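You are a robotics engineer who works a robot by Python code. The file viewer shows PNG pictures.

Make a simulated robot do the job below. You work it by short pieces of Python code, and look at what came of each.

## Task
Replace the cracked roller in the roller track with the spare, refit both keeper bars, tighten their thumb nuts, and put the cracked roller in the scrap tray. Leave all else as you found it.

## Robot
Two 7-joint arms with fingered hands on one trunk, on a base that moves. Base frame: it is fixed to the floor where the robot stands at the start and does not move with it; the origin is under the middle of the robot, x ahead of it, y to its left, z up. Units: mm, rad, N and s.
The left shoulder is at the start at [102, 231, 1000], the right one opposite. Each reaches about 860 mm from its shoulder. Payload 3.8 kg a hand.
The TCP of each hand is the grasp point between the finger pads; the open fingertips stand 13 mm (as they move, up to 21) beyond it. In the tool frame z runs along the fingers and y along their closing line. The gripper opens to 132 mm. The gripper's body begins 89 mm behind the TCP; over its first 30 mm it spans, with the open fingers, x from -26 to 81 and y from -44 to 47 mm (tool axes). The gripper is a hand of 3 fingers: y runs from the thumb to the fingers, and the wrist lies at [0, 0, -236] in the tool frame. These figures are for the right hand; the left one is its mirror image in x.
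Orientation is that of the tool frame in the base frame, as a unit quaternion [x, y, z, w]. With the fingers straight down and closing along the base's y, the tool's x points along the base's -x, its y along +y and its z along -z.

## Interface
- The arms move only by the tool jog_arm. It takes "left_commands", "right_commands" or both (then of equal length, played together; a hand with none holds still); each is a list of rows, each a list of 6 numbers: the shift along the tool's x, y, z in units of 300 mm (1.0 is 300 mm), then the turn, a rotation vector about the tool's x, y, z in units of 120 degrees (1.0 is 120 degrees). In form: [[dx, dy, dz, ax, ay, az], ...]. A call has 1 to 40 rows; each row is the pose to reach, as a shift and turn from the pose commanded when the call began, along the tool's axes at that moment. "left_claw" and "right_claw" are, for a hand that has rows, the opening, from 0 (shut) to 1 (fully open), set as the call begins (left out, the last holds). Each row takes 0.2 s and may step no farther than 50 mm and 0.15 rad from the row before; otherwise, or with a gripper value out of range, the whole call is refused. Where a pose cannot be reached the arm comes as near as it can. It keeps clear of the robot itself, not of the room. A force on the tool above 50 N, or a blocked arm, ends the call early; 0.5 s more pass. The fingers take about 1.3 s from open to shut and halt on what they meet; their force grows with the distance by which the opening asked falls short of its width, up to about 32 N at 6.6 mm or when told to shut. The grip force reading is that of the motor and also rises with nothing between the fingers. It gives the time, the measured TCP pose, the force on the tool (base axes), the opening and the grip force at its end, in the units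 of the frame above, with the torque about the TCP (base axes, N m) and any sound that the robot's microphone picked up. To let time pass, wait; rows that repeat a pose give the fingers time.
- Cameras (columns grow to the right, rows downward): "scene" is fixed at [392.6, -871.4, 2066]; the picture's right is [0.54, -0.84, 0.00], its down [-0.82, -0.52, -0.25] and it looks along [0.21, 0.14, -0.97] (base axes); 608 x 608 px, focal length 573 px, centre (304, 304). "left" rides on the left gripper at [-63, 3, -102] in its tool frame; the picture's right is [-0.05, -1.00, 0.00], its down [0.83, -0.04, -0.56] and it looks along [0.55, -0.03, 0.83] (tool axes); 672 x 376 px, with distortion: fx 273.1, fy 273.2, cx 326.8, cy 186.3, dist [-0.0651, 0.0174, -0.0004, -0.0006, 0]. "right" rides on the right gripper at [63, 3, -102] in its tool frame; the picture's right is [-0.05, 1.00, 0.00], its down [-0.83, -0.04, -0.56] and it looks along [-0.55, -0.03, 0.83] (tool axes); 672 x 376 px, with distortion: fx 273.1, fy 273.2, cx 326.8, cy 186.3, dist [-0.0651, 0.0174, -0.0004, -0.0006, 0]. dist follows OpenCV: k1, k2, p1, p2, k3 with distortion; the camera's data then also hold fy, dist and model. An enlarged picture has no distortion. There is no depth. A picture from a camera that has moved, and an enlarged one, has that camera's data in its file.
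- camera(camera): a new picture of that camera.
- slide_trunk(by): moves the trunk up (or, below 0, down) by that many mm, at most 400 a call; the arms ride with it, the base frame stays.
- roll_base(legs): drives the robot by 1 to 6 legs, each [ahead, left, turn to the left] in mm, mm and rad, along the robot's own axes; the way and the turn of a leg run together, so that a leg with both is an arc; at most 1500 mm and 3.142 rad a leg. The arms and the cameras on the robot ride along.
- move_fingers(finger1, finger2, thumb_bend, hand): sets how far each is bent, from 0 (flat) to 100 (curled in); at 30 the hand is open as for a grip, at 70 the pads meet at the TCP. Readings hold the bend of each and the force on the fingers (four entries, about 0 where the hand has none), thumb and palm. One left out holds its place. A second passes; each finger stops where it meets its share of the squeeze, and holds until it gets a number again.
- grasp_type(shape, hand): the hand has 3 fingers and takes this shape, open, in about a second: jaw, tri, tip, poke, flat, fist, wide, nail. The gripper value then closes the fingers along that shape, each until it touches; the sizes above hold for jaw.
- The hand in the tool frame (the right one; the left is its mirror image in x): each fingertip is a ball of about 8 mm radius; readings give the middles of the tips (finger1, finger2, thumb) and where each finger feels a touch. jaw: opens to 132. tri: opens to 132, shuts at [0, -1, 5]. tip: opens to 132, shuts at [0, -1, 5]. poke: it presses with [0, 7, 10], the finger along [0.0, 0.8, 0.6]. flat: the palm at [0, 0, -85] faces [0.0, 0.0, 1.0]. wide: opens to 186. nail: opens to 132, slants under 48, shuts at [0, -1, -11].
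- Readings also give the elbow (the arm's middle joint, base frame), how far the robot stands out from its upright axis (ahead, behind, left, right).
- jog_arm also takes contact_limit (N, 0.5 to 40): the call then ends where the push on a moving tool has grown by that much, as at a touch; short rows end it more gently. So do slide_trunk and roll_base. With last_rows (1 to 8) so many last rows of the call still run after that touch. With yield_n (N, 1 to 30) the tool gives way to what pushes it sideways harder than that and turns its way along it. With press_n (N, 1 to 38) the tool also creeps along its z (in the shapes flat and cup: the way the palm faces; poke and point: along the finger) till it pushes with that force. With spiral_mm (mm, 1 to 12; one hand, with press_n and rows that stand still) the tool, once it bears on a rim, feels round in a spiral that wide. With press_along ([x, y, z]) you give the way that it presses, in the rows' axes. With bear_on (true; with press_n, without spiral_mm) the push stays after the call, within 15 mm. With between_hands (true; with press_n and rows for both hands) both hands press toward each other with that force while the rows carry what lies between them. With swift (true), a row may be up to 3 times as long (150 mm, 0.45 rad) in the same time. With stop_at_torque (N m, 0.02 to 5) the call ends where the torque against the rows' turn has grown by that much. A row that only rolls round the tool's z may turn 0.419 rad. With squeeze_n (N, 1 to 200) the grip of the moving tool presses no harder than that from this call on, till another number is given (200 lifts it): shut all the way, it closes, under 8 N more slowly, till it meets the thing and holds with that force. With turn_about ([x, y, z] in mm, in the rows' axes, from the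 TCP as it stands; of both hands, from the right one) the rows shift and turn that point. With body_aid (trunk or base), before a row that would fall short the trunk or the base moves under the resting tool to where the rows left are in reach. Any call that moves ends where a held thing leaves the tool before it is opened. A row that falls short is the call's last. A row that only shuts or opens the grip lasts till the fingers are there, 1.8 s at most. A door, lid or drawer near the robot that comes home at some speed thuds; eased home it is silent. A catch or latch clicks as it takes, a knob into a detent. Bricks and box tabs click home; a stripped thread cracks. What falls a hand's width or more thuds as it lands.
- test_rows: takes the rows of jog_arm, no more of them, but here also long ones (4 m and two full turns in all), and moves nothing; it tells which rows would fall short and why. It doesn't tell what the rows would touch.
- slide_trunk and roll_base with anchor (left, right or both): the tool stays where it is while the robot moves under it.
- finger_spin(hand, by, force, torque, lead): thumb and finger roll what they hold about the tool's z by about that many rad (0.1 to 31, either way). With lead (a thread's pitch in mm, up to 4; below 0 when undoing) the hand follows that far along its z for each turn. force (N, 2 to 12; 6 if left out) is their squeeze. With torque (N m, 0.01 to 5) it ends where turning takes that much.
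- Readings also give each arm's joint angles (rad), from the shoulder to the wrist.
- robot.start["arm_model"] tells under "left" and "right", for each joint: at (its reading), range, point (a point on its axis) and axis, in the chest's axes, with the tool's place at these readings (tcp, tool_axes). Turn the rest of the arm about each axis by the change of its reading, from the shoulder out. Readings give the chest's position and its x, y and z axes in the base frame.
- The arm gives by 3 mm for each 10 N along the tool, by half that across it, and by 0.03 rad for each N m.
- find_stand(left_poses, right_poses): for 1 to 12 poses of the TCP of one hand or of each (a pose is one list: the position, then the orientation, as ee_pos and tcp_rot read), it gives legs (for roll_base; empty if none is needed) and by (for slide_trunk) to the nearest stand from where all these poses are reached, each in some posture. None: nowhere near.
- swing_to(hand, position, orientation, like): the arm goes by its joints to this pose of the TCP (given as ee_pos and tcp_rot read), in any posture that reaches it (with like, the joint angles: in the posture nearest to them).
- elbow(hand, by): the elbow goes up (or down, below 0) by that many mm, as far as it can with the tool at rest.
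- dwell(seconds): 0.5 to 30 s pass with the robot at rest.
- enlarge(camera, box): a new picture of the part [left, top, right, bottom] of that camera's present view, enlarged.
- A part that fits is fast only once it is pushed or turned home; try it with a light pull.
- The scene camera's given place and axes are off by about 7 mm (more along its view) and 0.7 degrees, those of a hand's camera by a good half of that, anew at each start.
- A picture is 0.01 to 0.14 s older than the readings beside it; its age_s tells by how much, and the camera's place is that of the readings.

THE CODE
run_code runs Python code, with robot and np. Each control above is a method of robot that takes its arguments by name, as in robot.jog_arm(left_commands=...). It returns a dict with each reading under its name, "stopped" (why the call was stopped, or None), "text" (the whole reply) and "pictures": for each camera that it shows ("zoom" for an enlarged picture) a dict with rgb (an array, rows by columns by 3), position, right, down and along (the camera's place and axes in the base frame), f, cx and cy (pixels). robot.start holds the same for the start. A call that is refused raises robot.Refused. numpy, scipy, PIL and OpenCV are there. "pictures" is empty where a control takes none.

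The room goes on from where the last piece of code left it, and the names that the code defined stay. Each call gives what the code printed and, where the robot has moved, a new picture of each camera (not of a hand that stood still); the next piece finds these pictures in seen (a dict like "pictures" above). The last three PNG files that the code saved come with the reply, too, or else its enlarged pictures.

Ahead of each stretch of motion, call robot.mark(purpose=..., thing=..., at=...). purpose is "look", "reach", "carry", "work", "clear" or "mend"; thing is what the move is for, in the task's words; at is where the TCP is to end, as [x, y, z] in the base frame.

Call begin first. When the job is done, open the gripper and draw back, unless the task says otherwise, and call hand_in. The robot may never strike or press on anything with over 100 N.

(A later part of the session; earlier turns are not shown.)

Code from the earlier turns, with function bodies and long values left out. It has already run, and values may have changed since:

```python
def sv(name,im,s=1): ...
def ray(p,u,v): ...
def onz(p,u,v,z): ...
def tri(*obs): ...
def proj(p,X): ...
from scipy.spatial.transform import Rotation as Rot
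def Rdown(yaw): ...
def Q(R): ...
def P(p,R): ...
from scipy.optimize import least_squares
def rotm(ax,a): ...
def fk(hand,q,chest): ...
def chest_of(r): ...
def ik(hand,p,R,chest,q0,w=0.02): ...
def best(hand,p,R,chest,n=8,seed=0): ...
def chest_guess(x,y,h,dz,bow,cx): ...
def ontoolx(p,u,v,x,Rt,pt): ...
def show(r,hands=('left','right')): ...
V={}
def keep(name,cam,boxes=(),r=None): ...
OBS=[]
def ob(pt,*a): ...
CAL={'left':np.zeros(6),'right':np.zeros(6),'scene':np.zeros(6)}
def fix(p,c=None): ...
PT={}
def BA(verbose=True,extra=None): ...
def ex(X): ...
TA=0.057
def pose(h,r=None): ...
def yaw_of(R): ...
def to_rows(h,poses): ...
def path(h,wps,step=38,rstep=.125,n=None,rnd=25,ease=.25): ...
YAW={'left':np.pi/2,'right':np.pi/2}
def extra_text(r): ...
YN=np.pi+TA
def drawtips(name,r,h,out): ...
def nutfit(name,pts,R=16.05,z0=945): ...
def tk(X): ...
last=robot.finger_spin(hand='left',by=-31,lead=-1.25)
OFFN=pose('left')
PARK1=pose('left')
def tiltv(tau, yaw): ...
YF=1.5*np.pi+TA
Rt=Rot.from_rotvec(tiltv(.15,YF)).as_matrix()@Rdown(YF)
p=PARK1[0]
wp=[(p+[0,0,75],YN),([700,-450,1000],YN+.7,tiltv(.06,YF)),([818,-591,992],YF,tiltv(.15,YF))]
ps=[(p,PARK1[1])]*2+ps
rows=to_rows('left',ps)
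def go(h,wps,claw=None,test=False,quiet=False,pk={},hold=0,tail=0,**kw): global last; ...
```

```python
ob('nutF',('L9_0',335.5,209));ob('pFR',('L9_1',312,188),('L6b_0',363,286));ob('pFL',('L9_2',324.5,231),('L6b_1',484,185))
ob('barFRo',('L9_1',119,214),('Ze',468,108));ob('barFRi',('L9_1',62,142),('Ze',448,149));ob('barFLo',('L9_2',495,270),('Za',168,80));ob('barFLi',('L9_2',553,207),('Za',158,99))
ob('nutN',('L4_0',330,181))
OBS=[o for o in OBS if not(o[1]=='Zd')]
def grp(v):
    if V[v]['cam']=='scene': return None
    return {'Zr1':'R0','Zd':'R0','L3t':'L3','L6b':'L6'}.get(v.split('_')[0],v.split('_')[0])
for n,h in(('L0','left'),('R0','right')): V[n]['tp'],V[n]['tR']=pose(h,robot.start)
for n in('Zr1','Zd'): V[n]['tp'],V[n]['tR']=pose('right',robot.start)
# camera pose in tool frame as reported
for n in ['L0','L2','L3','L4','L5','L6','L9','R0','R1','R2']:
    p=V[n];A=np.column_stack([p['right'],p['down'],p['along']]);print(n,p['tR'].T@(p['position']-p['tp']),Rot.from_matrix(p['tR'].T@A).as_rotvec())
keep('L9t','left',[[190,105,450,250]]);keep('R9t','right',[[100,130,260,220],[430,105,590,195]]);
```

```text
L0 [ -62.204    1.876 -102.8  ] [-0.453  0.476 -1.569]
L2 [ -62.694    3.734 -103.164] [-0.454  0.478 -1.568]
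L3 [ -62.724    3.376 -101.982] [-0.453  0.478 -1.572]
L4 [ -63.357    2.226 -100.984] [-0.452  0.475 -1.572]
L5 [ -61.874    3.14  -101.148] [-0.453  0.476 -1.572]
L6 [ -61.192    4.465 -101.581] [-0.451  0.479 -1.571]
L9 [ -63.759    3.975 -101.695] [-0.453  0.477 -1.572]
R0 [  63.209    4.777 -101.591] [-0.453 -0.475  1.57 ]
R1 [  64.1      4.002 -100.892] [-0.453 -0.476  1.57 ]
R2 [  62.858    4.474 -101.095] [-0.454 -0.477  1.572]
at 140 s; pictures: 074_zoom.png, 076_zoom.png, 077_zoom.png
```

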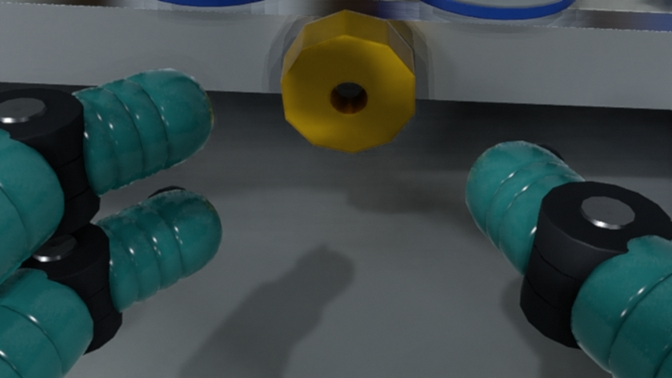

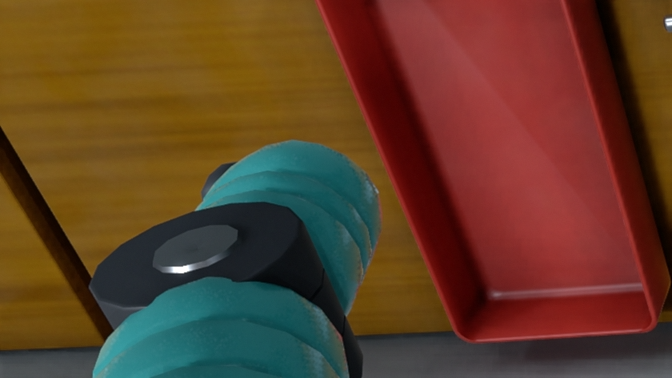

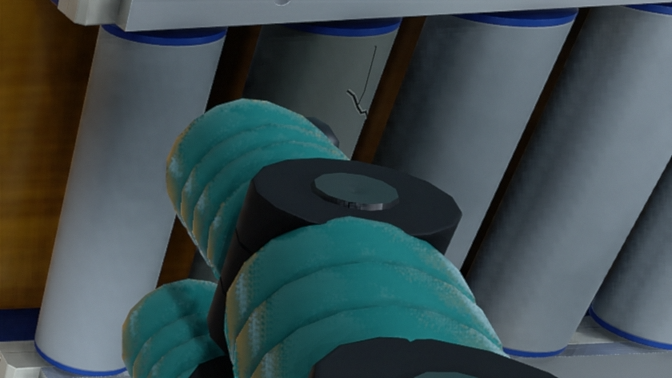

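```python
for n in['R2','R6','R9t']: print(n,V[n]['position'],V[n]['along'],V[n]['tp'])
MOUNT={}
for h,ns in(('left',['L0','L2','L3','L4','L5','L6','L7','L8','L9']),('right',['R0','R1','R2','R6','R9t'])):
    ts=[];Rs=[]
    for n in ns:
        p=V[n];A=np.column_stack([p['right'],p['down'],p['along']]);ts.append(p['tR'].T@(p['position']-p['tp']));Rs.append(p['tR'].T@A)
    MOUNT[h]=(np.mean(ts,0),Rot.from_matrix(np.array(Rs)).mean().as_matrix());print(h,MOUNT[h][0],np.std(ts,0))
def toolcam(p,h):
    q=dict(p);t,A=MOUNT[h];q.update(position=t,right=A[:,0],down=A[:,1],along=A[:,2]);return q
TIPO=[('L9t_0','left',[-12.2,29.3,4.9],[(170,69),(192,76),(208,95),(215,118),(208,141),(190,158)]),
 ('L9t_0','left',[11.8,29.0,4.9],[(195,192),(213,206),(222,229),(217,252),(200,269)]),
 ('L9t_0','left',[0,-30.2,3.9],[(522,141),(497,145),(476,161),(466,185),(468,210)]),
 ('L4_0','left',[-12.2,29.9,5.0],[(172,61),(195,70),(208,88),(210,108),(200,128)]),
 ('L4_0','left',[11.8,29.9,5.0],[(190,173),(209,187),(217,208),(212,230),(196,247)]),
 ('L4_0','left',[0,-30.4,4.0],[(490,129),(465,135),(447,152),(442,175),(445,195)]),
 ('R9t_0','right',[0,-75,4],[(293,140),(325,146),(355,163),(376,188),(381,215),(262,148)]),
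 ('R9t_1','right',[12,74,5],[(245,98),(215,106),(187,127),(168,157),(167,183),(275,104)]),
 ('R9t_1','right',[-12,74,5],[(185,280),(155,290),(132,310),(122,335)])]
def BA2(extra=None,verbose=True):
    names=sorted({o[0] for o in OBS});cams=['left','right','scene'];gs=sorted({grp(o[1]) for o in OBS}-{None})
    X0=[PT[m] if m in PT else tri(*[(fix(V[v]),u,w) for n,v,u,w in OBS if n==m])[0] for m in names]
    sg={'left':np.r_[[2.5]*3,[.0045]*3],'right':np.r_[[2.5]*3,[.0045]*3],'scene':np.r_[5,5,8,[.008]*3]};sv_=np.r_[[POSN]*3,[ROTN]*3]
    n0=18+6*len(gs);nt=3*len(TIPO)+1
    def f(x,det=False):
        C={c:x[6*i:6*i+6]*sg[c] for i,c in enumerate(cams)};G={g:x[18+6*i:24+6*i]*sv_ for i,g in enumerate(gs)};G[None]=np.zeros(6)
        X=dict(zip(names,x[n0+nt:].reshape(-1,3)));rb=8+x[n0+nt-1]
        F={v:fix(V[v],C[V[v]['cam']]+G[grp(v)]) for v in {o[1] for o in OBS}};res=[x[:n0+nt]];d=[]
        for n,v,u,w in OBS:
            p=F[v];dist=np.linalg.norm(X[n]-p['position']);s=np.hypot(1.0,p['f']*.2/dist)
            e=(proj(p,X[n])-[u,w]);res.append(e/s);d.append((n,v,(e*dist/p['f']).round(1)))
        for i,(v,h,c,pts) in enumerate(TIPO):
            p=fix(toolcam(V[v],h),C[h]);c=np.array(c)+.5*x[n0+3*i:n0+3*i+3]
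            res.append(np.array([(np.linalg.norm(np.cross(c-p['position'],ray(p,u,w)[1]))-rb)/.5 for u,w in pts]))
        if extra: res.append(extra(X))
        return (C,X,d,G,rb) if det else np.concatenate(res)
    s=least_squares(f,np.r_[np.ravel([CAL[c]/sg[c] for c in cams]),np.zeros(n0+nt-18),np.ravel(X0)],loss='soft_l1',f_scale=2,max_nfev=15)
    C,X,d,G,rb=f(s.x,True);CAL.update(C);PT.update(X);GV.update(G)
    sd=np.sqrt(np.diag(np.linalg.inv(s.jac.T@s.jac)))[n0+nt:].reshape(-1,3)
    if verbose:
        for c in cams: print(c,C[c][:3],np.degrees(C[c][3:]))
        print('rb',rb);print({g:G[g][:3].round(1).tolist() for g in gs})
        for n,e in zip(names,sd): print(n,X[n].round(1),e.round(1))
        print([x for x in d if np.abs(x[2]).max()>1.0],s.cost)
GV={};POSN=.5;ROTN=.001
def ex2(X): return np.r_[ex(X)*1.5,[(X[k][2]-X['pNR'][2])/.4 for k in('barFRo','barFRi','barFLo','barFLi')]]
BA2(ex2)
```

```text
R2 [  522.5 -1013.2  1349.3] [ 0.556  0.002 -0.831] [  585.5 -1014.2  1248.2]
R6 [  522.1 -1013.4  1350.2] [ 0.555  0.002 -0.832] [  586.6 -1013.5  1248.4]
R9t [  522.1 -1013.5  1350.2] [ 0.555  0.002 -0.832] [  586.7 -1013.7  1248.4]
left [ -62.409    3.365 -102.242] [0.759 0.814 1.109]
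right [  63.729    4.183 -101.485] [0.582 0.38  0.425]
left [ 3.533 -3.309  4.134] [-0.268 -0.417  0.239]
right [-0.509  0.102 -2.803] [ 0.057 -0.152 -0.21 ]
scene [-1.573  3.537  3.647] [-0.328  0.349 -0.181]
rb 8.262494873892374
{'L2': [-0.4, -0.0, 0.3], 'L3': [0.1, 0.5, 0.2], 'L4': [-0.1, 0.1, -0.0], 'L6': [0.5, -0.5, -0.4], 'L9': [-0.0, 0.3, 0.2], 'R0': [-0.0, -0.1, 0.0], 'R1': [-0.1, 0.2, 0.2], 'R2': [-0.3, -0.1, -0.2]}
barFLi [ 806.5 -392.   926.1] [0.7 0.9 0.9]
barFLo [ 828.2 -390.   926. ] [0.7 1.  0.9]
barFRi [ 830.6 -791.3  925.7] [0.6 0.6 0.9]
barFRo [ 851.7 -789.7  926.2] [0.6 0.6 0.8]
barNRi [ 656.  -800.4  926.1] [0.4 0.4 0.8]
barNRo [ 633.9 -802.2  926. ] [0.5 0.4 0.8]
bd1 [ 724.2 -936.5  867.7] [0.6 0.6 1.1]
bd2 [ 655.4 -945.8  867.7] [0.6 0.5 1.1]
bd3 [  680.7 -1143.    867.7] [0.9 0.8 1.1]
bd4 [  748.6 -1134.5   867.7] [0.9 0.9 1.1]
nutF [ 829.3 -590.2  943.8] [0.5 0.4 0.8]
nutN [ 633.7 -601.2  943.8] [0.3 0.4 0.7]
pFL [ 821.1 -450.6  926.1] [0.6 0.6 0.8]
pFR [ 837.3 -730.4  926.2] [0.5 0.5 0.8]
pNL [ 626.2 -461.2  926. ] [0.5 0.5 0.8]
pNR [ 641.4 -741.4  926.1] [0.4 0.4 0.8]
spL [ 688.8 -943.8  892.8] [0.6 0.5 1.1]
[('spL', 'R1_1', array([ 0.1, -1.2])), ('barFLo', 'Za', array([ 1.2, -0.2]))] 40.36073633902873
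at 140 s; pictures: none, as the robot has not moved
```

```python
def fx(v): return fix(V[v],CAL[V[v]['cam']]+GV.get(grp(v),np.zeros(6)))
d=(PT['pNL']-PT['pNR'])+(PT['pFL']-PT['pFR']);TA=float(np.arctan2(-d[0],d[1]));print(TA,np.arctan2(*(PT['nutF']-PT['nutN'])[[1,0]]))
O=PT['nutN'].copy();ex_=np.array([np.cos(TA),np.sin(TA),0]);ey_=np.array([-np.sin(TA),np.cos(TA),0])
def W(a_,s_,z): return np.r_[(O+ex_*a_+ey_*s_)[:2],z]
for n in PT: print(n,tk(PT[n]))
caps=[('L9_0',-.5,[(77,75),(100,93),(135,103),(180,107),(230,101),(270,86),(290,68)]),('L9_0',.5,[(388,73),(410,97),(450,113),(500,122),(550,119),(585,104)]),
('L6b_1',1.5,[(262,158),(247,198),(215,226),(170,255),(110,274),(40,282)]),('L6b_0',-2.5,[(239,80),(238,150),(220,215),(185,275),(140,322),(90,348),(40,354)]),('L6b_0',-1.5,[(450,205),(500,209),(550,194),(600,162),(645,108),(670,55)]),('L3_1',-.5,[(200,180),(228,215),(241,265),(237,310),(215,355)])]
sil=[('L9_0',-.5,[(63,0),(75,62),(292,0),(291,55)]),('L9_0',.5,[(391,0),(386,58),(621,0),(597,85)]),('L3_1',-.5,[(10,163),(130,168)]),('L3_1',.5,[(10,71),(250,80)]),('L2_1',-1.5,[(101,10),(107,165),(253,10),(249,165)]),('L2_1',-2.5,[(323,10),(313,170),(473,10),(455,175)])]
def f(x):
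    za_,Rr,s0,pitch,af=x;res=[]
    for v,k,pts in caps:
        p=fx(v)
        for u,w in pts:
            o,d=ray(p,u,w);c=W(af,s0+pitch*k,za_);X=o+d*((c-o)@ex_)/(d@ex_);res.append((np.linalg.norm(X-c)-Rr)*abs(d@ex_))
    for v,k,pts in sil:
        p=fx(v)
        for u,w in pts:
            o,d=ray(p,u,w);n=np.cross(d,ex_);n/=np.linalg.norm(n);res.append(abs((W(0,s0+pitch*k,za_)-o)@n)-Rr)
    return res
s=least_squares(f,[908,25,0,70,183]);print(s.x,np.std(s.fun))
p=fx('L6b_1');
def onplane(p,u,v,c,n): o,d=ray(p,u,v);return o+d*((c-o)@n)/(d@n)
print('bar inner face: top',tk(onplane(p,400,157,W(185,0,0),ex_)),'bottom',tk(onplane(p,400,62,W(185,0,0),ex_)))
p=fx('L3_1');print('bar inner face: top',tk(onplane(p,290,222,W(185,0,0),ex_)),'bottom',tk(onplane(p,290,130,W(185,0,0),ex_)))
# knuckles
pl=fix(toolcam(V['L6'],'left'))
def ontx(p,u,v,x): o,d=ray(p,u,v);return (o+d*(x-o[0])/d[0]).round(1)
print('grip 24:',ontx(pl,226,146,-22),ontx(pl,140,193,-22),'outer',ontx(pl,104,208,-22),'thumb',ontx(pl,404,185,-10),ontx(pl,492,238,-10),ontx(pl,531,258,-10))
pl=fix(toolcam(V['L9'],'left'))
print('open 43:',ontx(pl,198,146,-22),ontx(pl,112,200,-22),'outer',ontx(pl,72,216,-22),'thumb',ontx(pl,426,186,-10),ontx(pl,513,243,-10),ontx(pl,552,263,-10))
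```

```text
0.05603757746556614 0.0560921760694522
barNRi [  11.1 -200.1  926.1]
barNRo [ -11.  -200.7  926. ]
bd1 [  71.6 -339.8  867.7]
bd2 [   2.4 -345.3  867.7]
bd3 [  16.6 -543.5  867.7]
bd4 [  84.9 -538.9  867.7]
nutF [196.    0.  943.8]
nutN [  0.    0.  943.8]
pFL [195.6 139.9 926.1]
pFR [ 196.1 -140.3  926.2]
pNL [  0.4 140.3 926. ]
pNR [  -0.2 -140.3  926.1]
spL [  35.8 -345.1  892.8]
barFLi [184.3 199.2 926.1]
barFLo [206.1 200.  926. ]
barFRi [ 185.9 -200.8  925.7]
barFRo [ 207.1 -200.4  926.2]
[905.771  24.142  -0.37   70.044 182.271] 0.3608239344633039
bar inner face: top [185.  132.5 925.9] bottom [185.  140.7 915.9]
bar inner face: top [185.  -10.8 926.1] bottom [185.    3.7 915.5]
grip 24: [-22.   32.1 -14.5] [-22.   45.4 -42.5] outer [-22.   50.5 -48.9] thumb [-10.  -30.  -15.7] [-10.  -49.8 -41.7] [-10.  -57.2 -49.1]
open 43: [-22.   41.3 -15.2] [-22.   50.6 -45.8] outer [-22.   55.8 -52.2] thumb [-10.  -38.1 -15.8] [-10.  -55.2 -43.6] [-10.  -62.2 -50.7]
at 140 s; pictures: none, as the robot has not moved
```

```python
from scipy.ndimage import map_coordinates, gaussian_filter
for name,rng_ in(('R0',[(-1400,-1000),(-420,-100)]),('R1',[(-1900,-1600),(-950,-800),(-330,-100),(50,230),(800,1200)])):
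    p=fx(name);im=p['rgb'].astype(float);ch=gaussian_filter((im[...,1]-im[...,2])/(im.sum(2)+1),0.5);lu=gaussian_filter(im.sum(2),.5)
    for a0,a1 in rng_:
        dx=np.arange(200,300,1.);prof=[];pl_=[]
        for x in dx:
            uv=np.array([proj(p,W(x,s_,0)) for s_ in np.linspace(a0,a1,60)])-.5
            prof.append(map_coordinates(ch,[uv[:,1],uv[:,0]],order=1).mean());pl_.append(map_coordinates(lu,[uv[:,1],uv[:,0]],order=1).mean())
        g=gaussian_filter(np.gradient(prof),2);g2=gaussian_filter(np.gradient(pl_),2)
        print(name,a0,a1,dx[np.argmax(np.abs(g))],dx[np.argmax(np.abs(g2))])
NF=PT['nutF'].copy();YF=1.5*np.pi+TA;TAU=.15
def nutpose(th,zc,N=NF,tau=TAU):
    R=Rot.from_rotvec(tiltv(tau,YF+th)).as_matrix()@Rdown(YF+th)
    return np.r_[N[:2],zc]-R@np.array([0,1.5,4.6]),R
ch=chest_of(last);q0=np.array(last['left_joint angles'])
for th in(-50,-45,0,15,30):
    pp,RR=nutpose(np.radians(th),939);q,e=ik('left',pp,RR,ch,q0);print(th,q.round(2),round(e,1),fk('left',q,ch)[2][3].round(0))
ps=[nutpose(0,990),nutpose(-.4,960),nutpose(-.78,939),nutpose(0,939),nutpose(.52,939)]
print(robot.test_rows(left_commands=to_rows('left',ps))['text'])
keep('S9','scene',[[240,105,360,225]]);
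```

```text
R0 -1400 -1000 241.0 252.0
R0 -420 -100 242.0 254.0
R1 -1900 -1600 241.0 251.0
R1 -950 -800 244.0 251.0
R1 -330 -100 243.0 252.0
R1 50 230 242.0 250.0
R1 800 1200 242.0 251.0
-50 [ 1.8   0.87 -1.08  1.63 -1.59  1.59  1.85] 0.0 [ 647. -314. 1129.]
-45 [ 1.81  0.87 -1.09  1.63 -1.6   1.59  1.95] 0.0 [ 647. -315. 1130.]
0 [ 1.85  0.83 -1.14  1.65 -1.67  1.65  2.79] 0.0 [ 653. -330. 1137.]
15 [ 1.67  0.68 -0.82  1.62 -1.89  1.93  3.  ] 0.0 [ 659. -355. 1073.]
30 [ 1.62  0.56 -0.68  1.44 -2.06  2.01  3.  ] 42.6 [ 662. -382. 1049.]
every row is in reach
left fingertips at the last pose, as now bent (base frame): [[834.0, -619.0, 936.0], [854.0, -606.0, 940.0], [812.0, -563.0, 938.0]]
at 140 s; pictures: scene, 080_zoom.png
```

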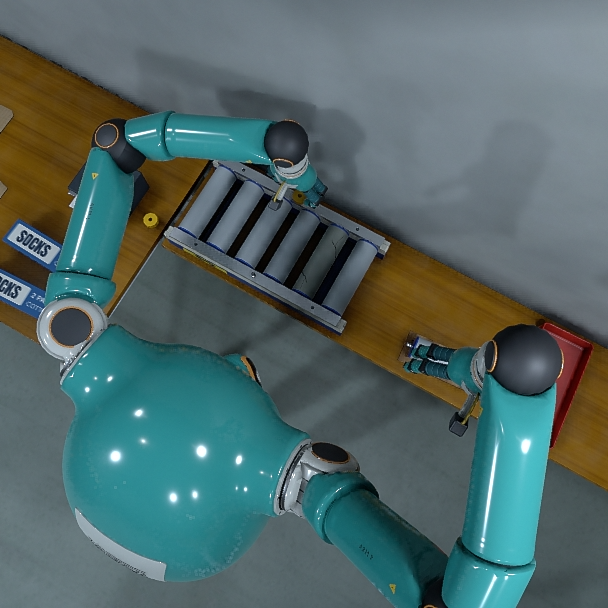

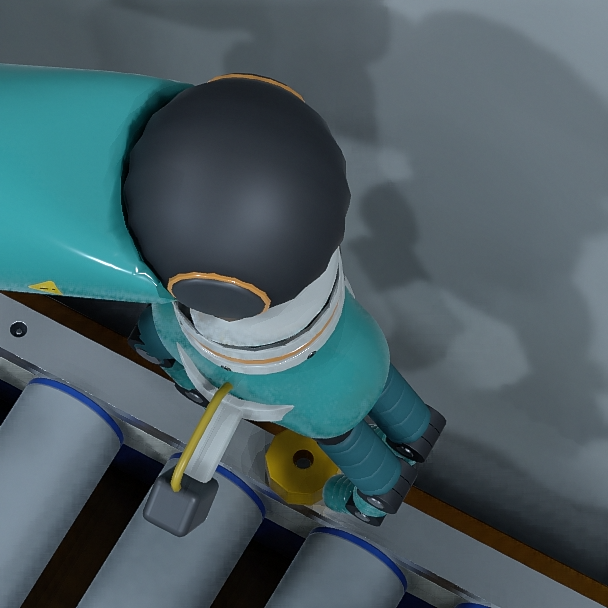

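```python
def ik_el(hand,p,R,chest,q0,ez):
    def f(q):
        pp,RR,pts=fk(hand,q,chest)
        return np.r_[(pp-p),300*Rot.from_matrix(RR@R.T).as_rotvec(),.3*(pts[3][2]-ez)]
    s=least_squares(f,q0,max_nfev=40);return s.x,np.linalg.norm(s.fun)
for th in(-48,0,32):
    pp,RR=nutpose(np.radians(th),939)
    for ez in(1100,1150,1200,1250,1300):
        q,e=ik_el('left',pp,RR,ch,q0+[0,0,0,0,0,0,np.radians(th)],ez);print(th,ez,q.round(2),round(e,1),fk('left',q,ch)[2][3].round(0))
def handpts(op):
    k=50+0.2*op
    return np.array([[sx*23,k,-44] for sx in(-1,1)]+[[sx*13,-k-1,-44] for sx in(-1,1)]+[[sx*26,y,-89] for sx in(-1,1) for y in(-44,47)]+[[-83,y,-95] for y in(-18,22)])
for th in(-55,-50,-45,20,25,30,35):
    pp,RR=nutpose(np.radians(th),939);print(th,((pp+handpts(33)@RR.T-NF)@ex_).round(0))
```

```text
-48 1100 [ 1.71  0.81 -0.93  1.63 -1.69  1.7   1.88] 0.0 [ 649. -321. 1100.]
-48 1150 [ 1.88  0.9  -1.2   1.63 -1.53  1.51  1.89] 0.0 [ 645. -313. 1150.]
-48 1200 [ 2.07  0.94 -1.49  1.64 -1.38  1.33  1.87] 0.0 [ 638. -317. 1200.]
-48 1250 [ 2.28  0.92 -1.8   1.63 -1.2   1.14  1.81] 0.0 [ 628. -334. 1250.]
-48 1300 [ 2.5   0.84 -2.14  1.63 -0.95  0.94  1.69] 0.0 [ 615. -368. 1300.]
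0 1100 [ 1.73  0.76 -0.95  1.65 -1.78  1.79  2.77] 0.0 [ 656. -337. 1100.]
0 1150 [ 1.9   0.85 -1.2   1.65 -1.63  1.6   2.79] 0.0 [ 652. -329. 1150.]
0 1200 [ 2.08  0.89 -1.48  1.65 -1.48  1.42  2.79] 0.0 [ 645. -332. 1200.]
0 1250 [ 2.29  0.88 -1.77  1.65 -1.31  1.23  2.76] 0.0 [ 634. -348. 1250.]
0 1300 [ 2.5   0.8  -2.1   1.65 -1.09  1.01  2.66] 0.0 [ 619. -381. 1300.]
32 1100 [ 1.75  0.71 -0.96  1.59 -1.81  1.87  3.32] 0.0 [ 662. -355. 1100.]
32 1150 [ 1.91  0.79 -1.21  1.6  -1.64  1.69  3.35] 0.0 [ 659. -347. 1150.]
32 1200 [ 2.1   0.83 -1.48  1.6  -1.48  1.5   3.35] 0.0 [ 652. -351. 1200.]
32 1250 [ 2.29  0.82 -1.78  1.6  -1.31  1.31  3.31] 0.0 [ 640. -367. 1250.]
32 1300 [ 2.51  0.74 -2.1   1.59 -1.07  1.09  3.22] 0.0 [ 623. -401. 1300.]
-55 [-62. -36.  37.  52.  15. -60.  44. -31. -40. -72.]
-50 [-61. -32.  32.  49.   9. -60.  42. -27. -47. -78.]
-45 [-60. -28.  28.  46.   4. -60.  40. -24. -55. -83.]
20 [ -9.  33. -39. -15. -53. -22.  -5.  27. -98. -84.]
25 [ -4.  37. -43. -20. -55. -17.  -9.  30. -96. -79.]
30 [  2.  41. -47. -25. -57. -12. -13.  33. -94. -74.]
35 [  7.  44. -50. -29. -59.  -6. -16.  36. -91. -68.]
at 140 s; pictures: none, as the robot has not moved
```

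```python
print(last['left_bend'])
robot.mark(purpose='reach',thing='far thumb nut',at=[815,-600,943])
last=robot.move_fingers(finger1=71,finger2=71,thumb_bend=47,hand='left');show(last,('left',));print(last['left_bend']);extra_text(last)
keep('L10','left');
pl=fix(toolcam(V['L10'],'left'))
```

```text
[57.0, 57.0, 57.0]
stopped: None clock 140.8
left pos [817.8, -591.6, 993.4] yaw -86.77 z [ 0.143  0.01  -0.99 ] F [-0.2, 0.2, 0.5] M [-0.01, 0.02, 0.0] w 40.1 gf 0.0
   q [1.93, 0.836, -1.096, 1.649, -1.592, 1.731, 2.81] tips [[-11.2, 5.5, 4.1], [12.2, 7.3, 4.7], [0.7, -46.5, 4.6]] ff [0.0, 0.1, 0.0, 0.0, 0.0, 0.0] elbow [650.3, -333.3, 1165.1]
[71.0, 71.0, 47.0]
clock: 140.8
at 141 s; pictures: scene, left
```

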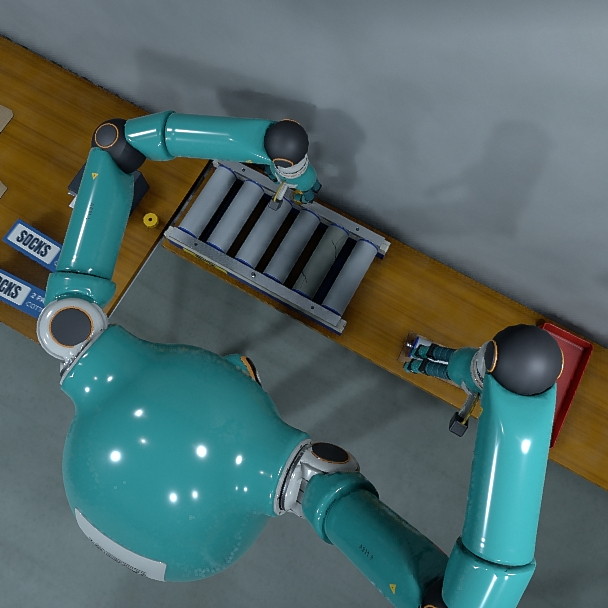

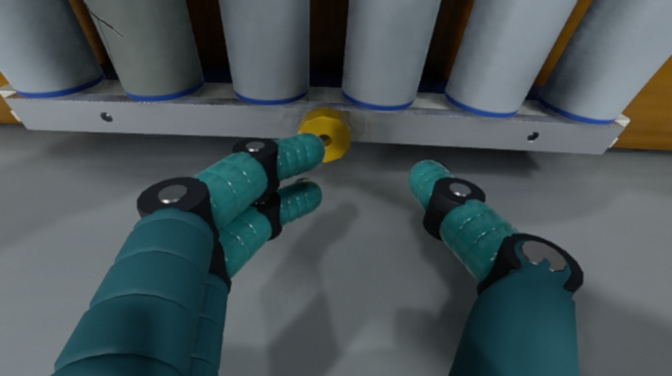

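```python
CN=np.array([0,-17.5,4.4])
def nutpose2(th,zc,N=None,lean=(.04,.05)):
    N=NF if N is None else N
    R0_=Rdown(YF+th)
    # wrist (tool -z) leans toward tool -x by lean[0], toward tool +y by lean[1]
    R=R0_@Rot.from_rotvec([lean[1],lean[0],0]).as_matrix()
    return np.r_[N[:2],zc]-R@CN,R
pp,RR=nutpose2(0,939);print('wrist dir',-RR[:,2])
hp=np.array([[sx*23,49,-42] for sx in(-1,1)]+[[sx*13,-65,-46] for sx in(-1,1)]+[[sx*26,y,-89] for sx in(-1,1) for y in(-44,47)]+[[-83,y,-95] for y in(-18,22)]+[[0,0,-236]])
for th in(-112,-90,-75,-45,0,8):
    pp,RR=nutpose2(np.radians(th),939);q,e=ik('left',pp,RR,ch,q0+[0,0,0,0,0,0,np.radians(th)]);print(th,((pp+hp@RR.T-NF)@ex_).round(0),q.round(2),round(e,1))
CMD={}
def rel_rows(base,poses):
    p0,R0_=base
    return [[float(x) for x in np.r_[R0_.T@(np.asarray(p)-p0)/300,Rot.from_matrix(R0_.T@R).as_rotvec()/np.radians(120)]] for p,R in poses]
def play(h,poses,claw=None,base=None,quiet=False,**kw):
    global last
    a={h+'_commands':rel_rows(base or CMD[h],poses)}
    if claw is not None: a[h+'_claw']=float(claw)
    last=robot.jog_arm(**a,**kw)
    CMD[h]=poses[-1] if not last['stopped'] else pose(h)
    YAW[h]+=(yaw_of(CMD[h][1])-YAW[h]+np.pi)%(2*np.pi)-np.pi
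    if not quiet: show(last,(h,))
    return last
def campose(name,h):
    p=V[name];A=np.column_stack([p['right'],p['down'],p['along']]);t,M=MOUNT[h];R=A@M.T
    return np.array(p['position'])-R@t,Rot.from_matrix(R).as_matrix()
def avg(ps): return np.mean([p for p,R in ps],0),Rot.from_matrix(np.array([R for p,R in ps])).mean().as_matrix()
CMD['left']=avg([pose('left'),campose('L10','left'),campose('L9','left'),(V['L9']['tp'],V['L9']['tR'])]);print(CMD['left'][0])
TH0,TH1=np.radians(-112),np.radians(8)
p0,R0_=CMD['left'];pa_,Ra_=nutpose2(0,988);dp=p0-pa_;dr=Rot.from_matrix(R0_@Ra_.T).as_rotvec()
poses=[];n=15
for i in range(1,n+1):
    u=i/n;b=max(0,1-u*1.3);pp,RR=nutpose2(TH0*u,988-(988-958)*u);poses.append((pp+dp*b,Rot.from_rotvec(dr*b).as_matrix()@RR))
poses+=[nutpose2(TH0,z) for z in(951,945,941,939)]
print(robot.test_rows(left_commands=rel_rows(CMD['left'],poses))['text'])
```

```text
wrist dir [-0.037 -0.052  0.998]
-112 [-54. -72.  47.  38.  31. -53.  12. -72.  28.  -9. -24.] [ 1.82  0.85 -1.09  1.62 -1.55  1.67  0.79] 0.0
-90 [-69. -69.  45.  45.  22. -69.  22. -69.  -4. -44. -29.] [ 1.83  0.83 -1.1   1.63 -1.57  1.67  1.2 ] 0.0
-75 [-73. -61.  40.  46.  13. -74.  27. -61. -27. -65. -31.] [ 1.84  0.82 -1.11  1.63 -1.58  1.68  1.47] 0.0
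-45 [-66. -34.  21.  39.  -6. -70.  31. -33. -65. -93. -28.] [ 1.87  0.77 -1.13  1.58 -1.6   1.7   2.  ] 0.0
0 [-25.  21. -15.  11. -30. -30.  22.  22. -87. -87. -10.] [ 1.9   0.71 -1.16  1.47 -1.6   1.73  2.74] 0.0
8 [-15.  31. -21.   5. -32. -20.  19.  32. -85. -80.  -5.] [ 1.9   0.7  -1.16  1.44 -1.6   1.74  2.86] 0.0
[ 817.507 -592.457  992.998]
every row is in reach
left fingertips at the last pose, as now bent (base frame): [[812.0, -570.0, 937.0], [803.0, -593.0, 937.0], [858.0, -599.0, 941.0]]
at 141 s; pictures: scene
```

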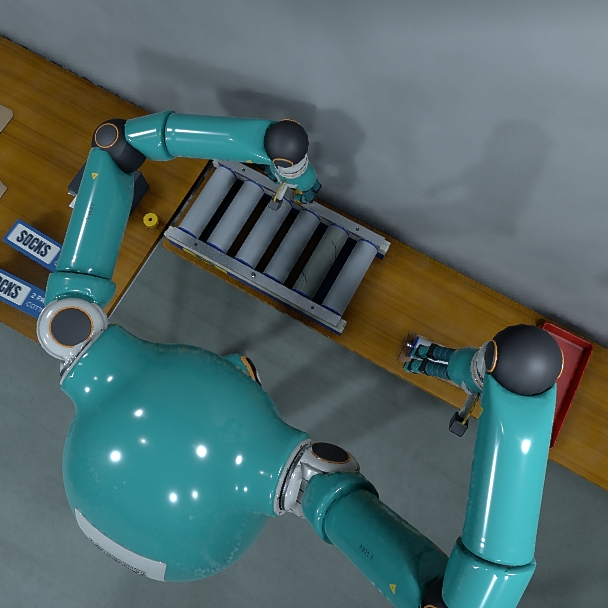

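```python
play('left',poses,contact_limit=6);extra_text(last);print(CMD['left'][0])
keep('L11','left',[[270,105,460,265]]);print(campose('L11','left')[0])
```

```text
stopped: None clock 145.2
left pos [813.6, -583.0, 943.0] yaw 161.0 z [ 0.039 -0.051 -0.998] F [-0.1, 0.8, -0.5] M [0.02, -0.02, 0.0] w 39.0 gf 0.1
   q [1.81, 0.848, -1.086, 1.621, -1.566, 1.67, 0.784] tips [[-11.2, 5.5, 4.1], [12.4, 6.5, 4.0], [0.7, -46.5, 4.6]] ff [0.0, 0.0, 0.0, 0.0, 0.0, 0.0] elbow [647.0, -321.4, 1131.4]
clock: 145.2
left joints allow a turn about the tool's z of: [3.665, -2.094]
[ 812.612 -584.392  942.517]
[ 813.462 -583.005  941.76 ]
at 145 s; pictures: scene, left, 089_zoom.png
```

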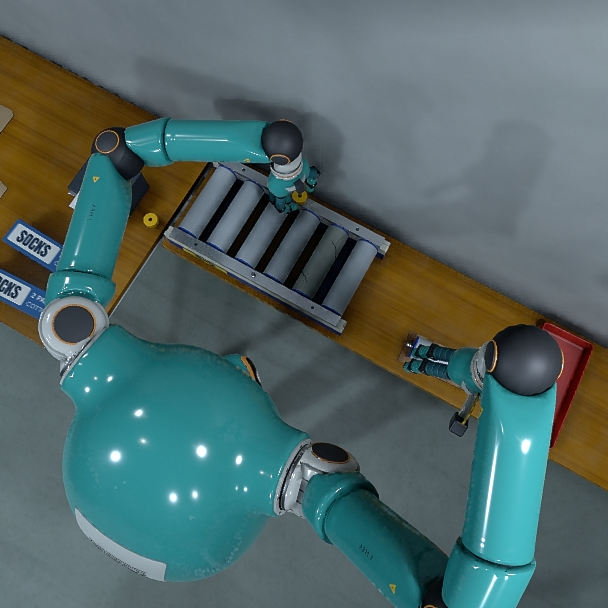

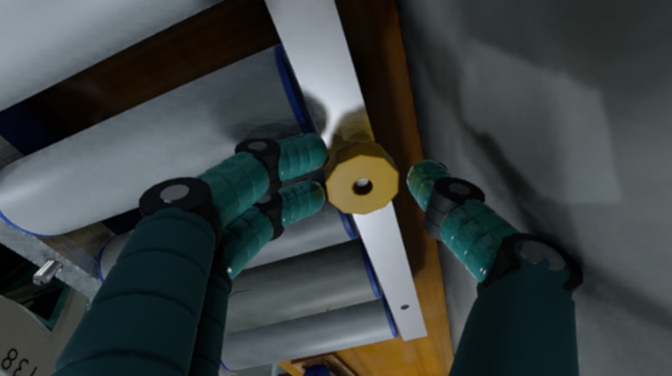

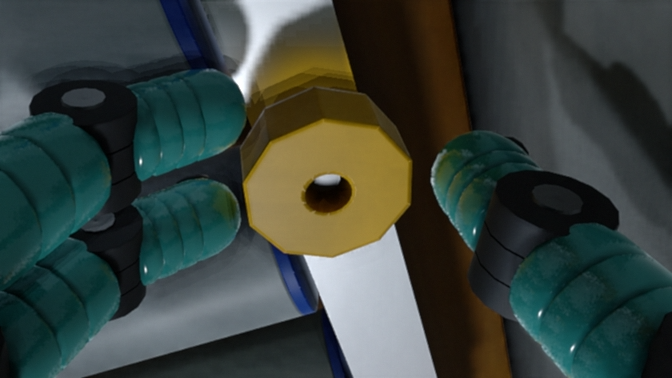

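```python
def nut_in_tool(name,u,v,ztop):
    p=fix(toolcam(V[name],'left'));tp,tR=avg([campose(name,'left'),(V[name]['tp'],V[name]['tR'])])
    o,d=ray(p,u,v);o=tp+tR@o;d=tR@d;X=o+d*(ztop-o[2])/d[2]
    return X.round(2),(tR.T@(np.r_[X[:2],ztop-4.8]-tp)).round(2)
print(nut_in_tool('L11_0',327.5,193,943.8))
robot.mark(purpose='work',thing='far thumb nut',at=[826,-607,948])
last=robot.move_fingers(finger1=80,finger2=80,thumb_bend=57,hand='left');show(last,('left',));print(last['left_bend']);extra_text(last)
keep('L12','left',[[270,105,460,265]]);
```

```text
(array([ 829.9 , -590.51,  943.8 ]), array([  1.61, -17.72,   4.39]))
stopped: None clock 146.2
left pos [813.2, -582.5, 940.5] yaw 160.84 z [ 0.039 -0.055 -0.998] F [-1.7, 0.4, 1.2] M [0.0, -0.09, -0.05] w 26.0 gf 13.9
   q [1.808, 0.85, -1.086, 1.627, -1.567, 1.669, 0.784] tips [[-12.3, -0.7, -2.3], [12.3, 0.0, -1.6], [-0.3, -39.0, 5.5]] ff [6.9, 9.0, 0.0, 0.1, 12.2, 0.0] elbow [650.5, -320.0, 1128.1]
[75.0, 74.0, 53.0]
clock: 146.2
at 146 s; pictures: scene, left, 093_zoom.png
```

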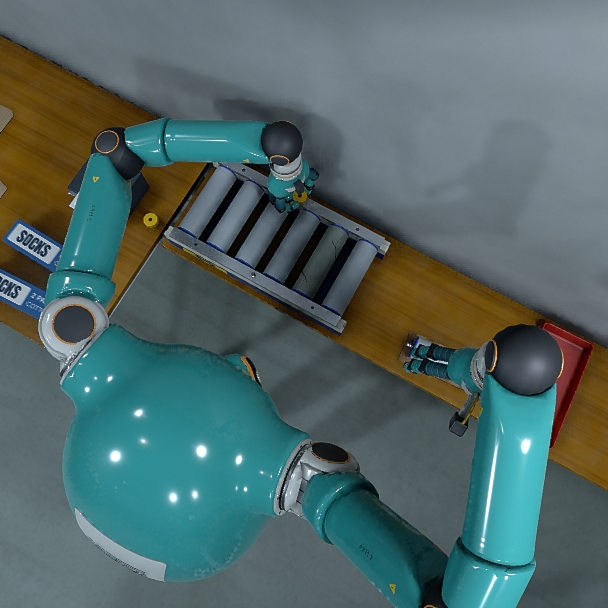

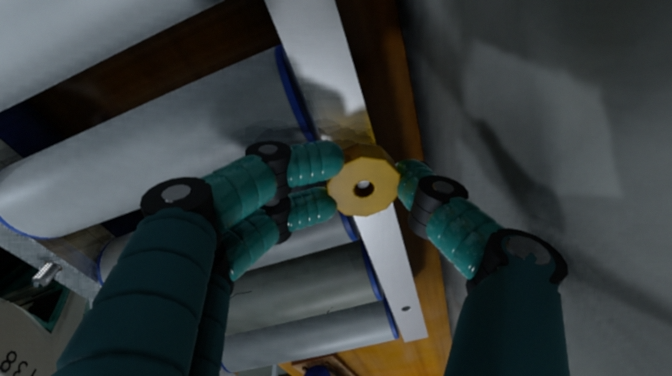

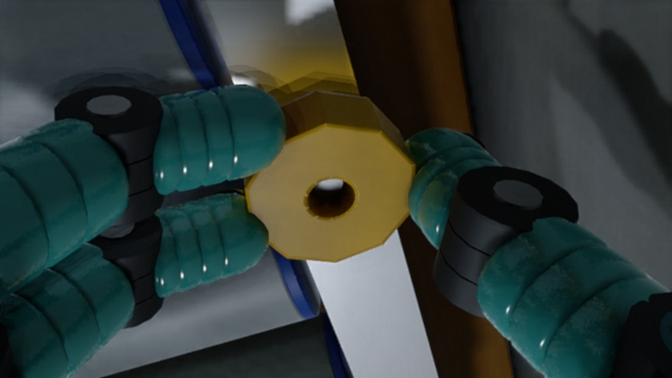

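```python
robot.mark(purpose='mend',thing='far thumb nut',at=[817,-586,943])
CMD['left']=(CMD['left'][0]+[.7,1.1,0],CMD['left'][1])
CN=np.array([0,-13,4.4]);LEAN=(.04,.07);NF=np.array([829.5,-590.3,943.8])
def np2(th,z,N=None): return nutpose2(th,z,N,LEAN)
def fopen(): 
    global last
    last=robot.move_fingers(finger1=68,finger2=68,thumb_bend=49.5,hand='left')
def fshut(a_=76,b_=62):
    global last
    last=robot.move_fingers(finger1=a_,finger2=a_,thumb_bend=b_,hand='left')
last=robot.move_fingers(finger1=68,finger2=68,thumb_bend=48,hand='left')
play('left',[np2(TH0,939.3)]*1)
robot.mark(purpose='work',thing='far thumb nut',at=[826,-603,948])
fshut();show(last,('left',));print(last['left_bend'])
keep('L13','left',[[260,105,450,265]]);
```

```text
stopped: None clock 148.2
left pos [816.7, -585.6, 942.8] yaw 161.03 z [ 0.055 -0.064 -0.996] F [-1.6, 0.5, 0.8] M [-0.01, -0.08, 0.02] w 41.2 gf 0.5
   q [1.808, 0.848, -1.084, 1.625, -1.578, 1.655, 0.785] tips [[-12.4, 10.7, 5.2], [11.6, 10.7, 5.3], [0.0, -44.0, 4.5]] ff [0.1, 0.1, 0.0, 0.0, 1.6, 0.0] elbow [649.0, -320.4, 1126.5]
stopped: None clock 149.2
left pos [814.6, -585.8, 939.4] yaw 160.94 z [ 0.056 -0.065 -0.996] F [-4.1, 1.7, -0.5] M [-0.07, -0.2, -0.09] w 25.6 gf 16.9
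   q [1.806, 0.85, -1.084, 1.632, -1.58, 1.653, 0.787] tips [[-11.8, 3.5, -0.1], [12.0, 3.1, -0.4], [-0.1, -36.2, 5.8]] ff [10.4, 10.1, 0.1, 0.0, 13.8, 0.1] elbow [649.6, -318.3, 1127.0]
[73.0, 73.0, 57.0]
at 149 s; pictures: scene, 099_zoom.png
```

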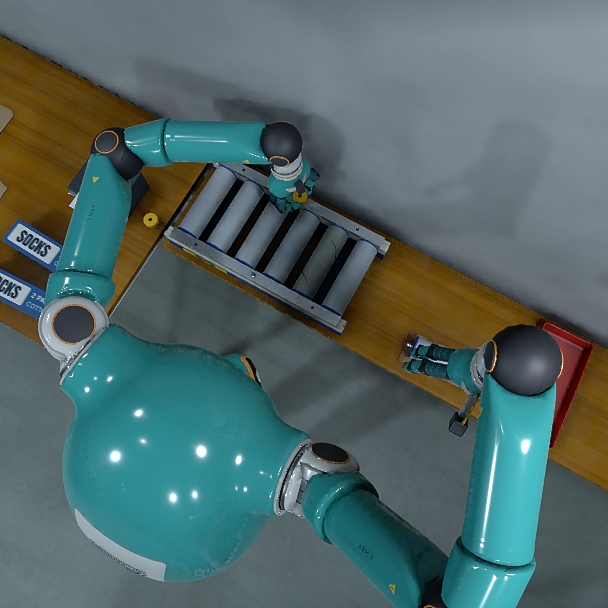

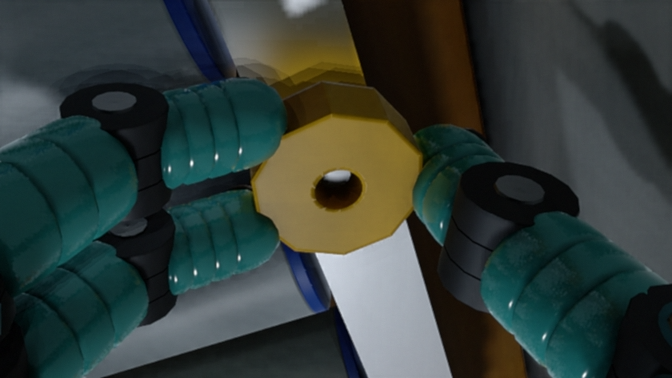

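```python
TH1=np.radians(12)
def arc(t0,t1,z0,z1,n=15,f=None):
    f=f or np2
    return [f(t0+(t1-t0)*i/n,z0+(z1-z0)*i/n) for i in range(1,n+1)]
play('left',arc(TH0,TH1,939.3,939.7),contact_limit=15);extra_text(last)
keep('L14','left',[[260,105,450,265]]);
```

```text
stopped: None clock 152.7
left pos [833.3, -604.5, 940.8] yaw -75.19 z [ 0.024  0.082 -0.996] F [1.7, -5.9, -0.3] M [0.2, 0.02, -0.02] w 25.6 gf 19.1
   q [1.901, 0.691, -1.154, 1.435, -1.614, 1.768, 2.923] tips [[-12.2, 2.1, 0.7], [12.0, 2.4, -0.2], [-0.1, -36.2, 5.8]] ff [12.8, 11.2, 0.0, 0.0, 13.9, 0.1] elbow [667.7, -374.3, 1134.1]
clock: 152.7
left joints allow a turn about the tool's z of: [5.934, 0.0]
at 153 s; pictures: scene, left, 103_zoom.png
```

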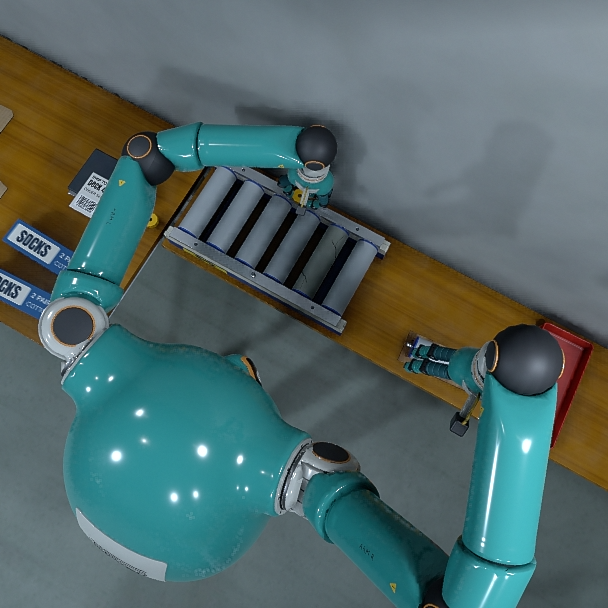

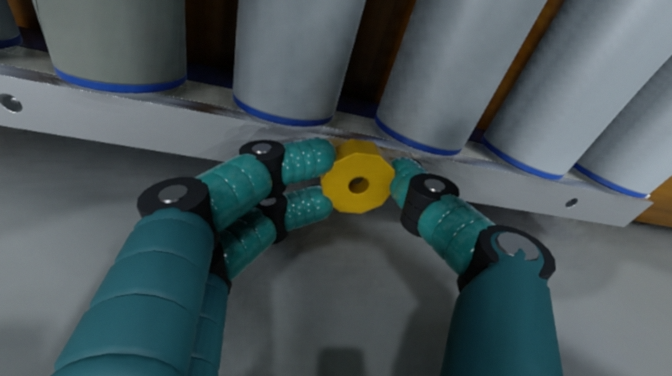

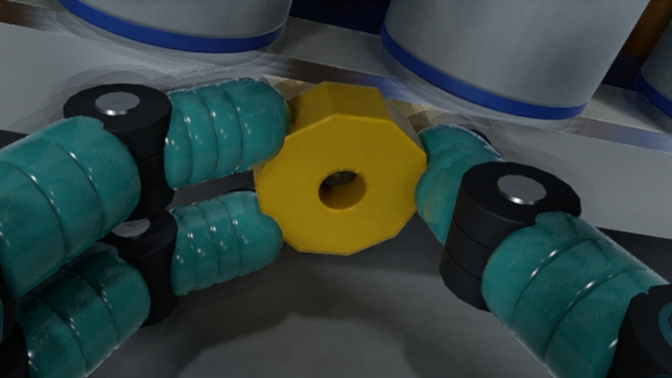

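```python
oldp=CMD['left']
CN=np.array([0,-15,4.4]);LEAN=(.03,.10)
def fopen(): 
    global last
    last=robot.move_fingers(finger1=69,finger2=69,thumb_bend=49.5,hand='left')
def blend(start,poses,k,ref):
    dp=start[0]-ref[0];dr=Rot.from_matrix(start[1]@ref[1].T).as_rotvec()
    return [(p+dp*max(0,1-(i+1)/k),Rot.from_rotvec(dr*max(0,1-(i+1)/k)).as_matrix()@R) for i,(p,R) in enumerate(poses)]
def brief(tag):
    print(tag,last['stopped'],'t',last['clock'],last['left_ee_pos'],'F',last['left_ft_force'],'M',last['left_moment'],'ff',last['left_finger forces'],'w',last['left_width'],[t[1:] for t in last['left_fingertips']])
zc=940.4
fopen();brief('open')
play('left',blend(oldp,arc(TH1,TH0,zc,zc,15),6,np2(TH1,zc)),quiet=True,contact_limit=8);brief('back')
print([l for l in last['text'].split('\n') if 'touch' in l])
if not last['stopped'] and max(last['left_finger forces'])<1:
    fshut(75,62);brief('shut')
    play('left',arc(TH0,TH1,zc,zc+.43),quiet=True,contact_limit=18);brief('turn');zc+=.43;nst=2
keep('L15','left',[[260,105,450,265]]);
```

```text
open None t 154.0 [831.9, -602.4, 942.8] F [-0.3, -0.3, 0.0] M [0.03, -0.03, 0.0] ff [0.0, 0.0, 0.1, 0.0, 0.0, 0.0] w 39.6 [[9.1, 4.7], [10.4, 5.1], [-44.7, 4.3]]
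back None t 157.5 [814.0, -584.1, 942.9] F [0.3, -1.1, 0.0] M [-0.05, 0.03, 0.0] ff [0.1, 0.0, 0.0, 0.0, 0.1, 0.0] w 39.2 [[9.1, 4.7], [10.4, 5.1], [-44.4, 3.8]]
[]
shut None t 158.5 [817.2, -585.4, 942.8] F [2.1, -0.2, -0.4] M [-0.06, -0.17, 0.01] ff [10.6, 9.9, 0.1, 0.0, 22.1, 0.0] w 25.5 [[4.1, 0.6], [4.2, 1.0], [-35.6, 6.5]]
turn None t 161.9 [833.7, -605.3, 942.7] F [-0.9, 3.9, 0.9] M [0.17, 0.03, -0.04] ff [11.3, 10.8, 0.0, 0.1, 22.4, 0.0] w 25.2 [[3.5, 1.1], [3.5, 1.5], [-35.6, 6.5]]
at 162 s; pictures: scene, 110_zoom.png
```

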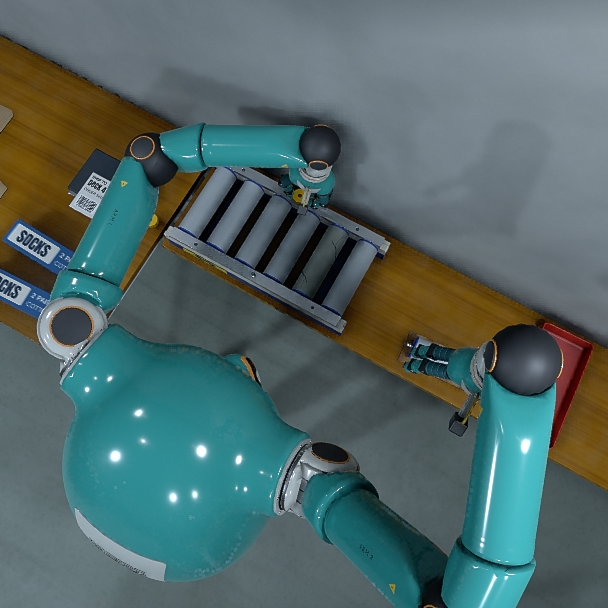

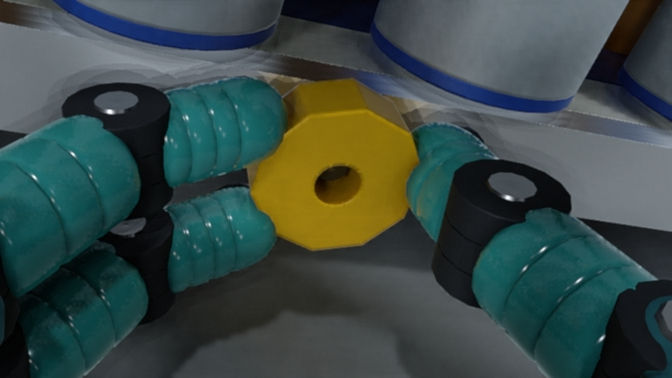

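```python
def fopen(): 
    global last
    last=robot.move_fingers(finger1=69,finger2=69,thumb_bend=50.5,hand='left')
def undo_stroke(lift=0,v=False):
    global zc,nst
    fopen()
    play('left',arc(TH1,TH0,zc,zc,15),quiet=True,contact_limit=8)
    if v or last['stopped'] or max(last['left_finger forces'])>1: brief('back')
    if last['stopped'] or max(last['left_finger forces'])>1: return False
    fshut(75,61)
    ps=arc(TH0,TH1,zc,zc+.43)
    if lift: ps+=[np2(TH1,zc+.43+lift)]*3
    play('left',ps,quiet=True,contact_limit=18);zc+=.43;nst+=1;brief('turn %d'%nst)
    return not last['stopped']
while nst<10:
    if not undo_stroke(): break
keep('L16','left',[[260,105,450,265]]);
```

```text
turn 3 None t 170.8 [833.5, -605.0, 942.8] F [0.8, -0.4, -1.4] M [0.18, 0.1, -0.04] ff [11.0, 10.3, 0.0, 0.0, 19.6, 0.0] w 25.8 [[3.3, 0.5], [1.8, 1.2], [-35.6, 7.5]]
turn 4 None t 180.1 [833.2, -603.8, 944.8] F [-2.3, 3.1, -0.4] M [0.2, 0.07, 0.0] ff [10.6, 10.6, 0.0, 0.1, 21.8, 0.1] w 25.5 [[3.4, 1.0], [3.5, 1.5], [-34.9, 6.4]]
turn 5 None t 189.3 [834.7, -603.6, 944.6] F [2.4, 1.6, 1.2] M [0.21, 0.04, -0.05] ff [10.8, 10.8, 0.0, 0.0, 21.2, 0.0] w 26.4 [[3.9, 0.8], [3.1, 1.8], [-34.2, 6.4]]
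turn 6 None t 198.5 [833.7, -603.6, 943.6] F [-0.2, 4.3, -0.9] M [0.24, 0.04, -0.03] ff [12.5, 10.6, 0.0, 0.0, 22.4, 0.0] w 25.2 [[4.1, 1.1], [3.0, 1.1], [-35.3, 5.7]]
turn 7 None t 207.6 [833.8, -604.4, 945.5] F [-1.3, 2.2, -0.2] M [0.19, 0.07, 0.03] ff [10.6, 9.7, 0.0, 0.0, 20.7, 0.0] w 25.7 [[3.4, 0.5], [2.5, 1.1], [-35.0, 6.6]]
turn 8 None t 216.9 [834.2, -603.8, 947.3] F [1.4, 3.9, 1.4] M [0.2, 0.08, -0.05] ff [10.0, 9.8, 0.1, 0.0, 21.6, 0.0] w 26.0 [[3.0, 1.4], [1.7, 1.0], [-34.5, 6.5]]
turn 9 None t 226.1 [833.7, -604.1, 946.8] F [-2.3, 4.1, 1.1] M [0.18, 0.04, -0.07] ff [11.4, 10.9, 0.1, 0.0, 23.3, 0.0] w 25.1 [[2.6, -0.3], [3.3, 2.2], [-35.6, 6.3]]
turn 10 None t 235.3 [832.6, -604.6, 945.5] F [-0.1, 4.1, 0.0] M [0.23, 0.06, -0.04] ff [10.0, 9.6, 0.0, 0.1, 21.8, 0.0] w 25.8 [[4.5, 1.5], [3.1, 1.2], [-35.1, 6.1]]
at 235 s; pictures: scene, left, 145_zoom.png
```

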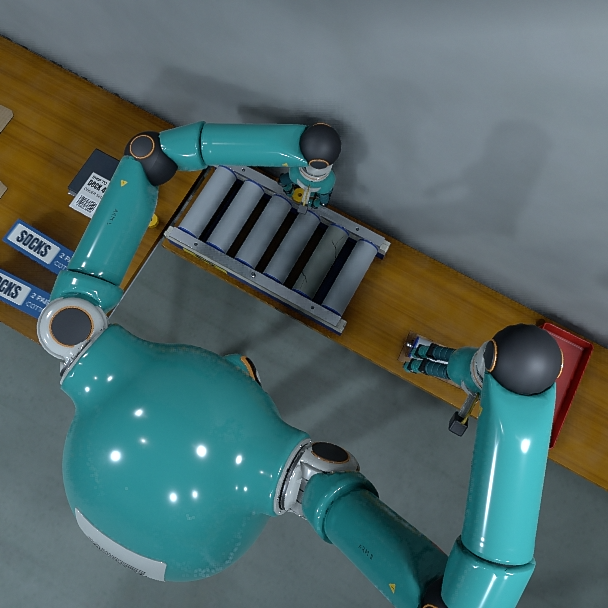

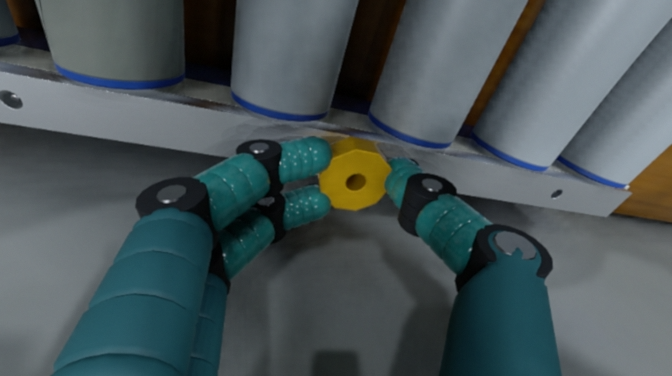

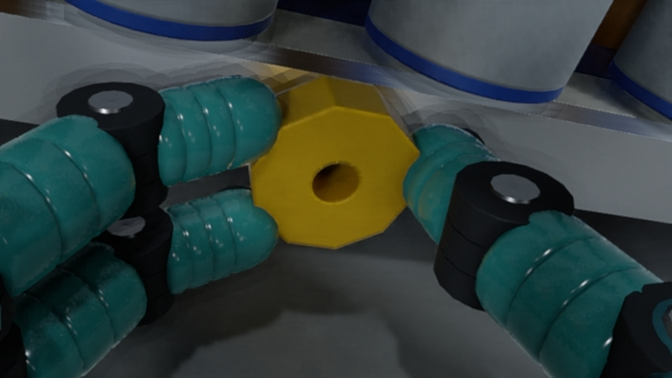

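```python
undo_stroke(lift=2.0);extra_text(last);print([l for l in last['text'].split('\n') if 'mean' in l])
keep('L17','left',[[260,105,450,265]]);
```

```text
turn 11 None t 244.9 [833.4, -604.4, 947.3] F [0.5, 3.4, -2.8] M [0.19, 0.06, -0.03] ff [10.7, 10.4, 0.0, 0.0, 21.8, 0.1] w 25.6 [[3.8, 0.8], [2.7, 0.6], [-35.4, 8.0]]
clock: 244.9
left joints allow a turn about the tool's z of: [5.76, 0.0]
['left_mean force: [1.14, 4.1, -2.35]', 'right_mean force: [-0.42, 0.12, 0.13]']
at 245 s; pictures: scene, 152_zoom.png
```

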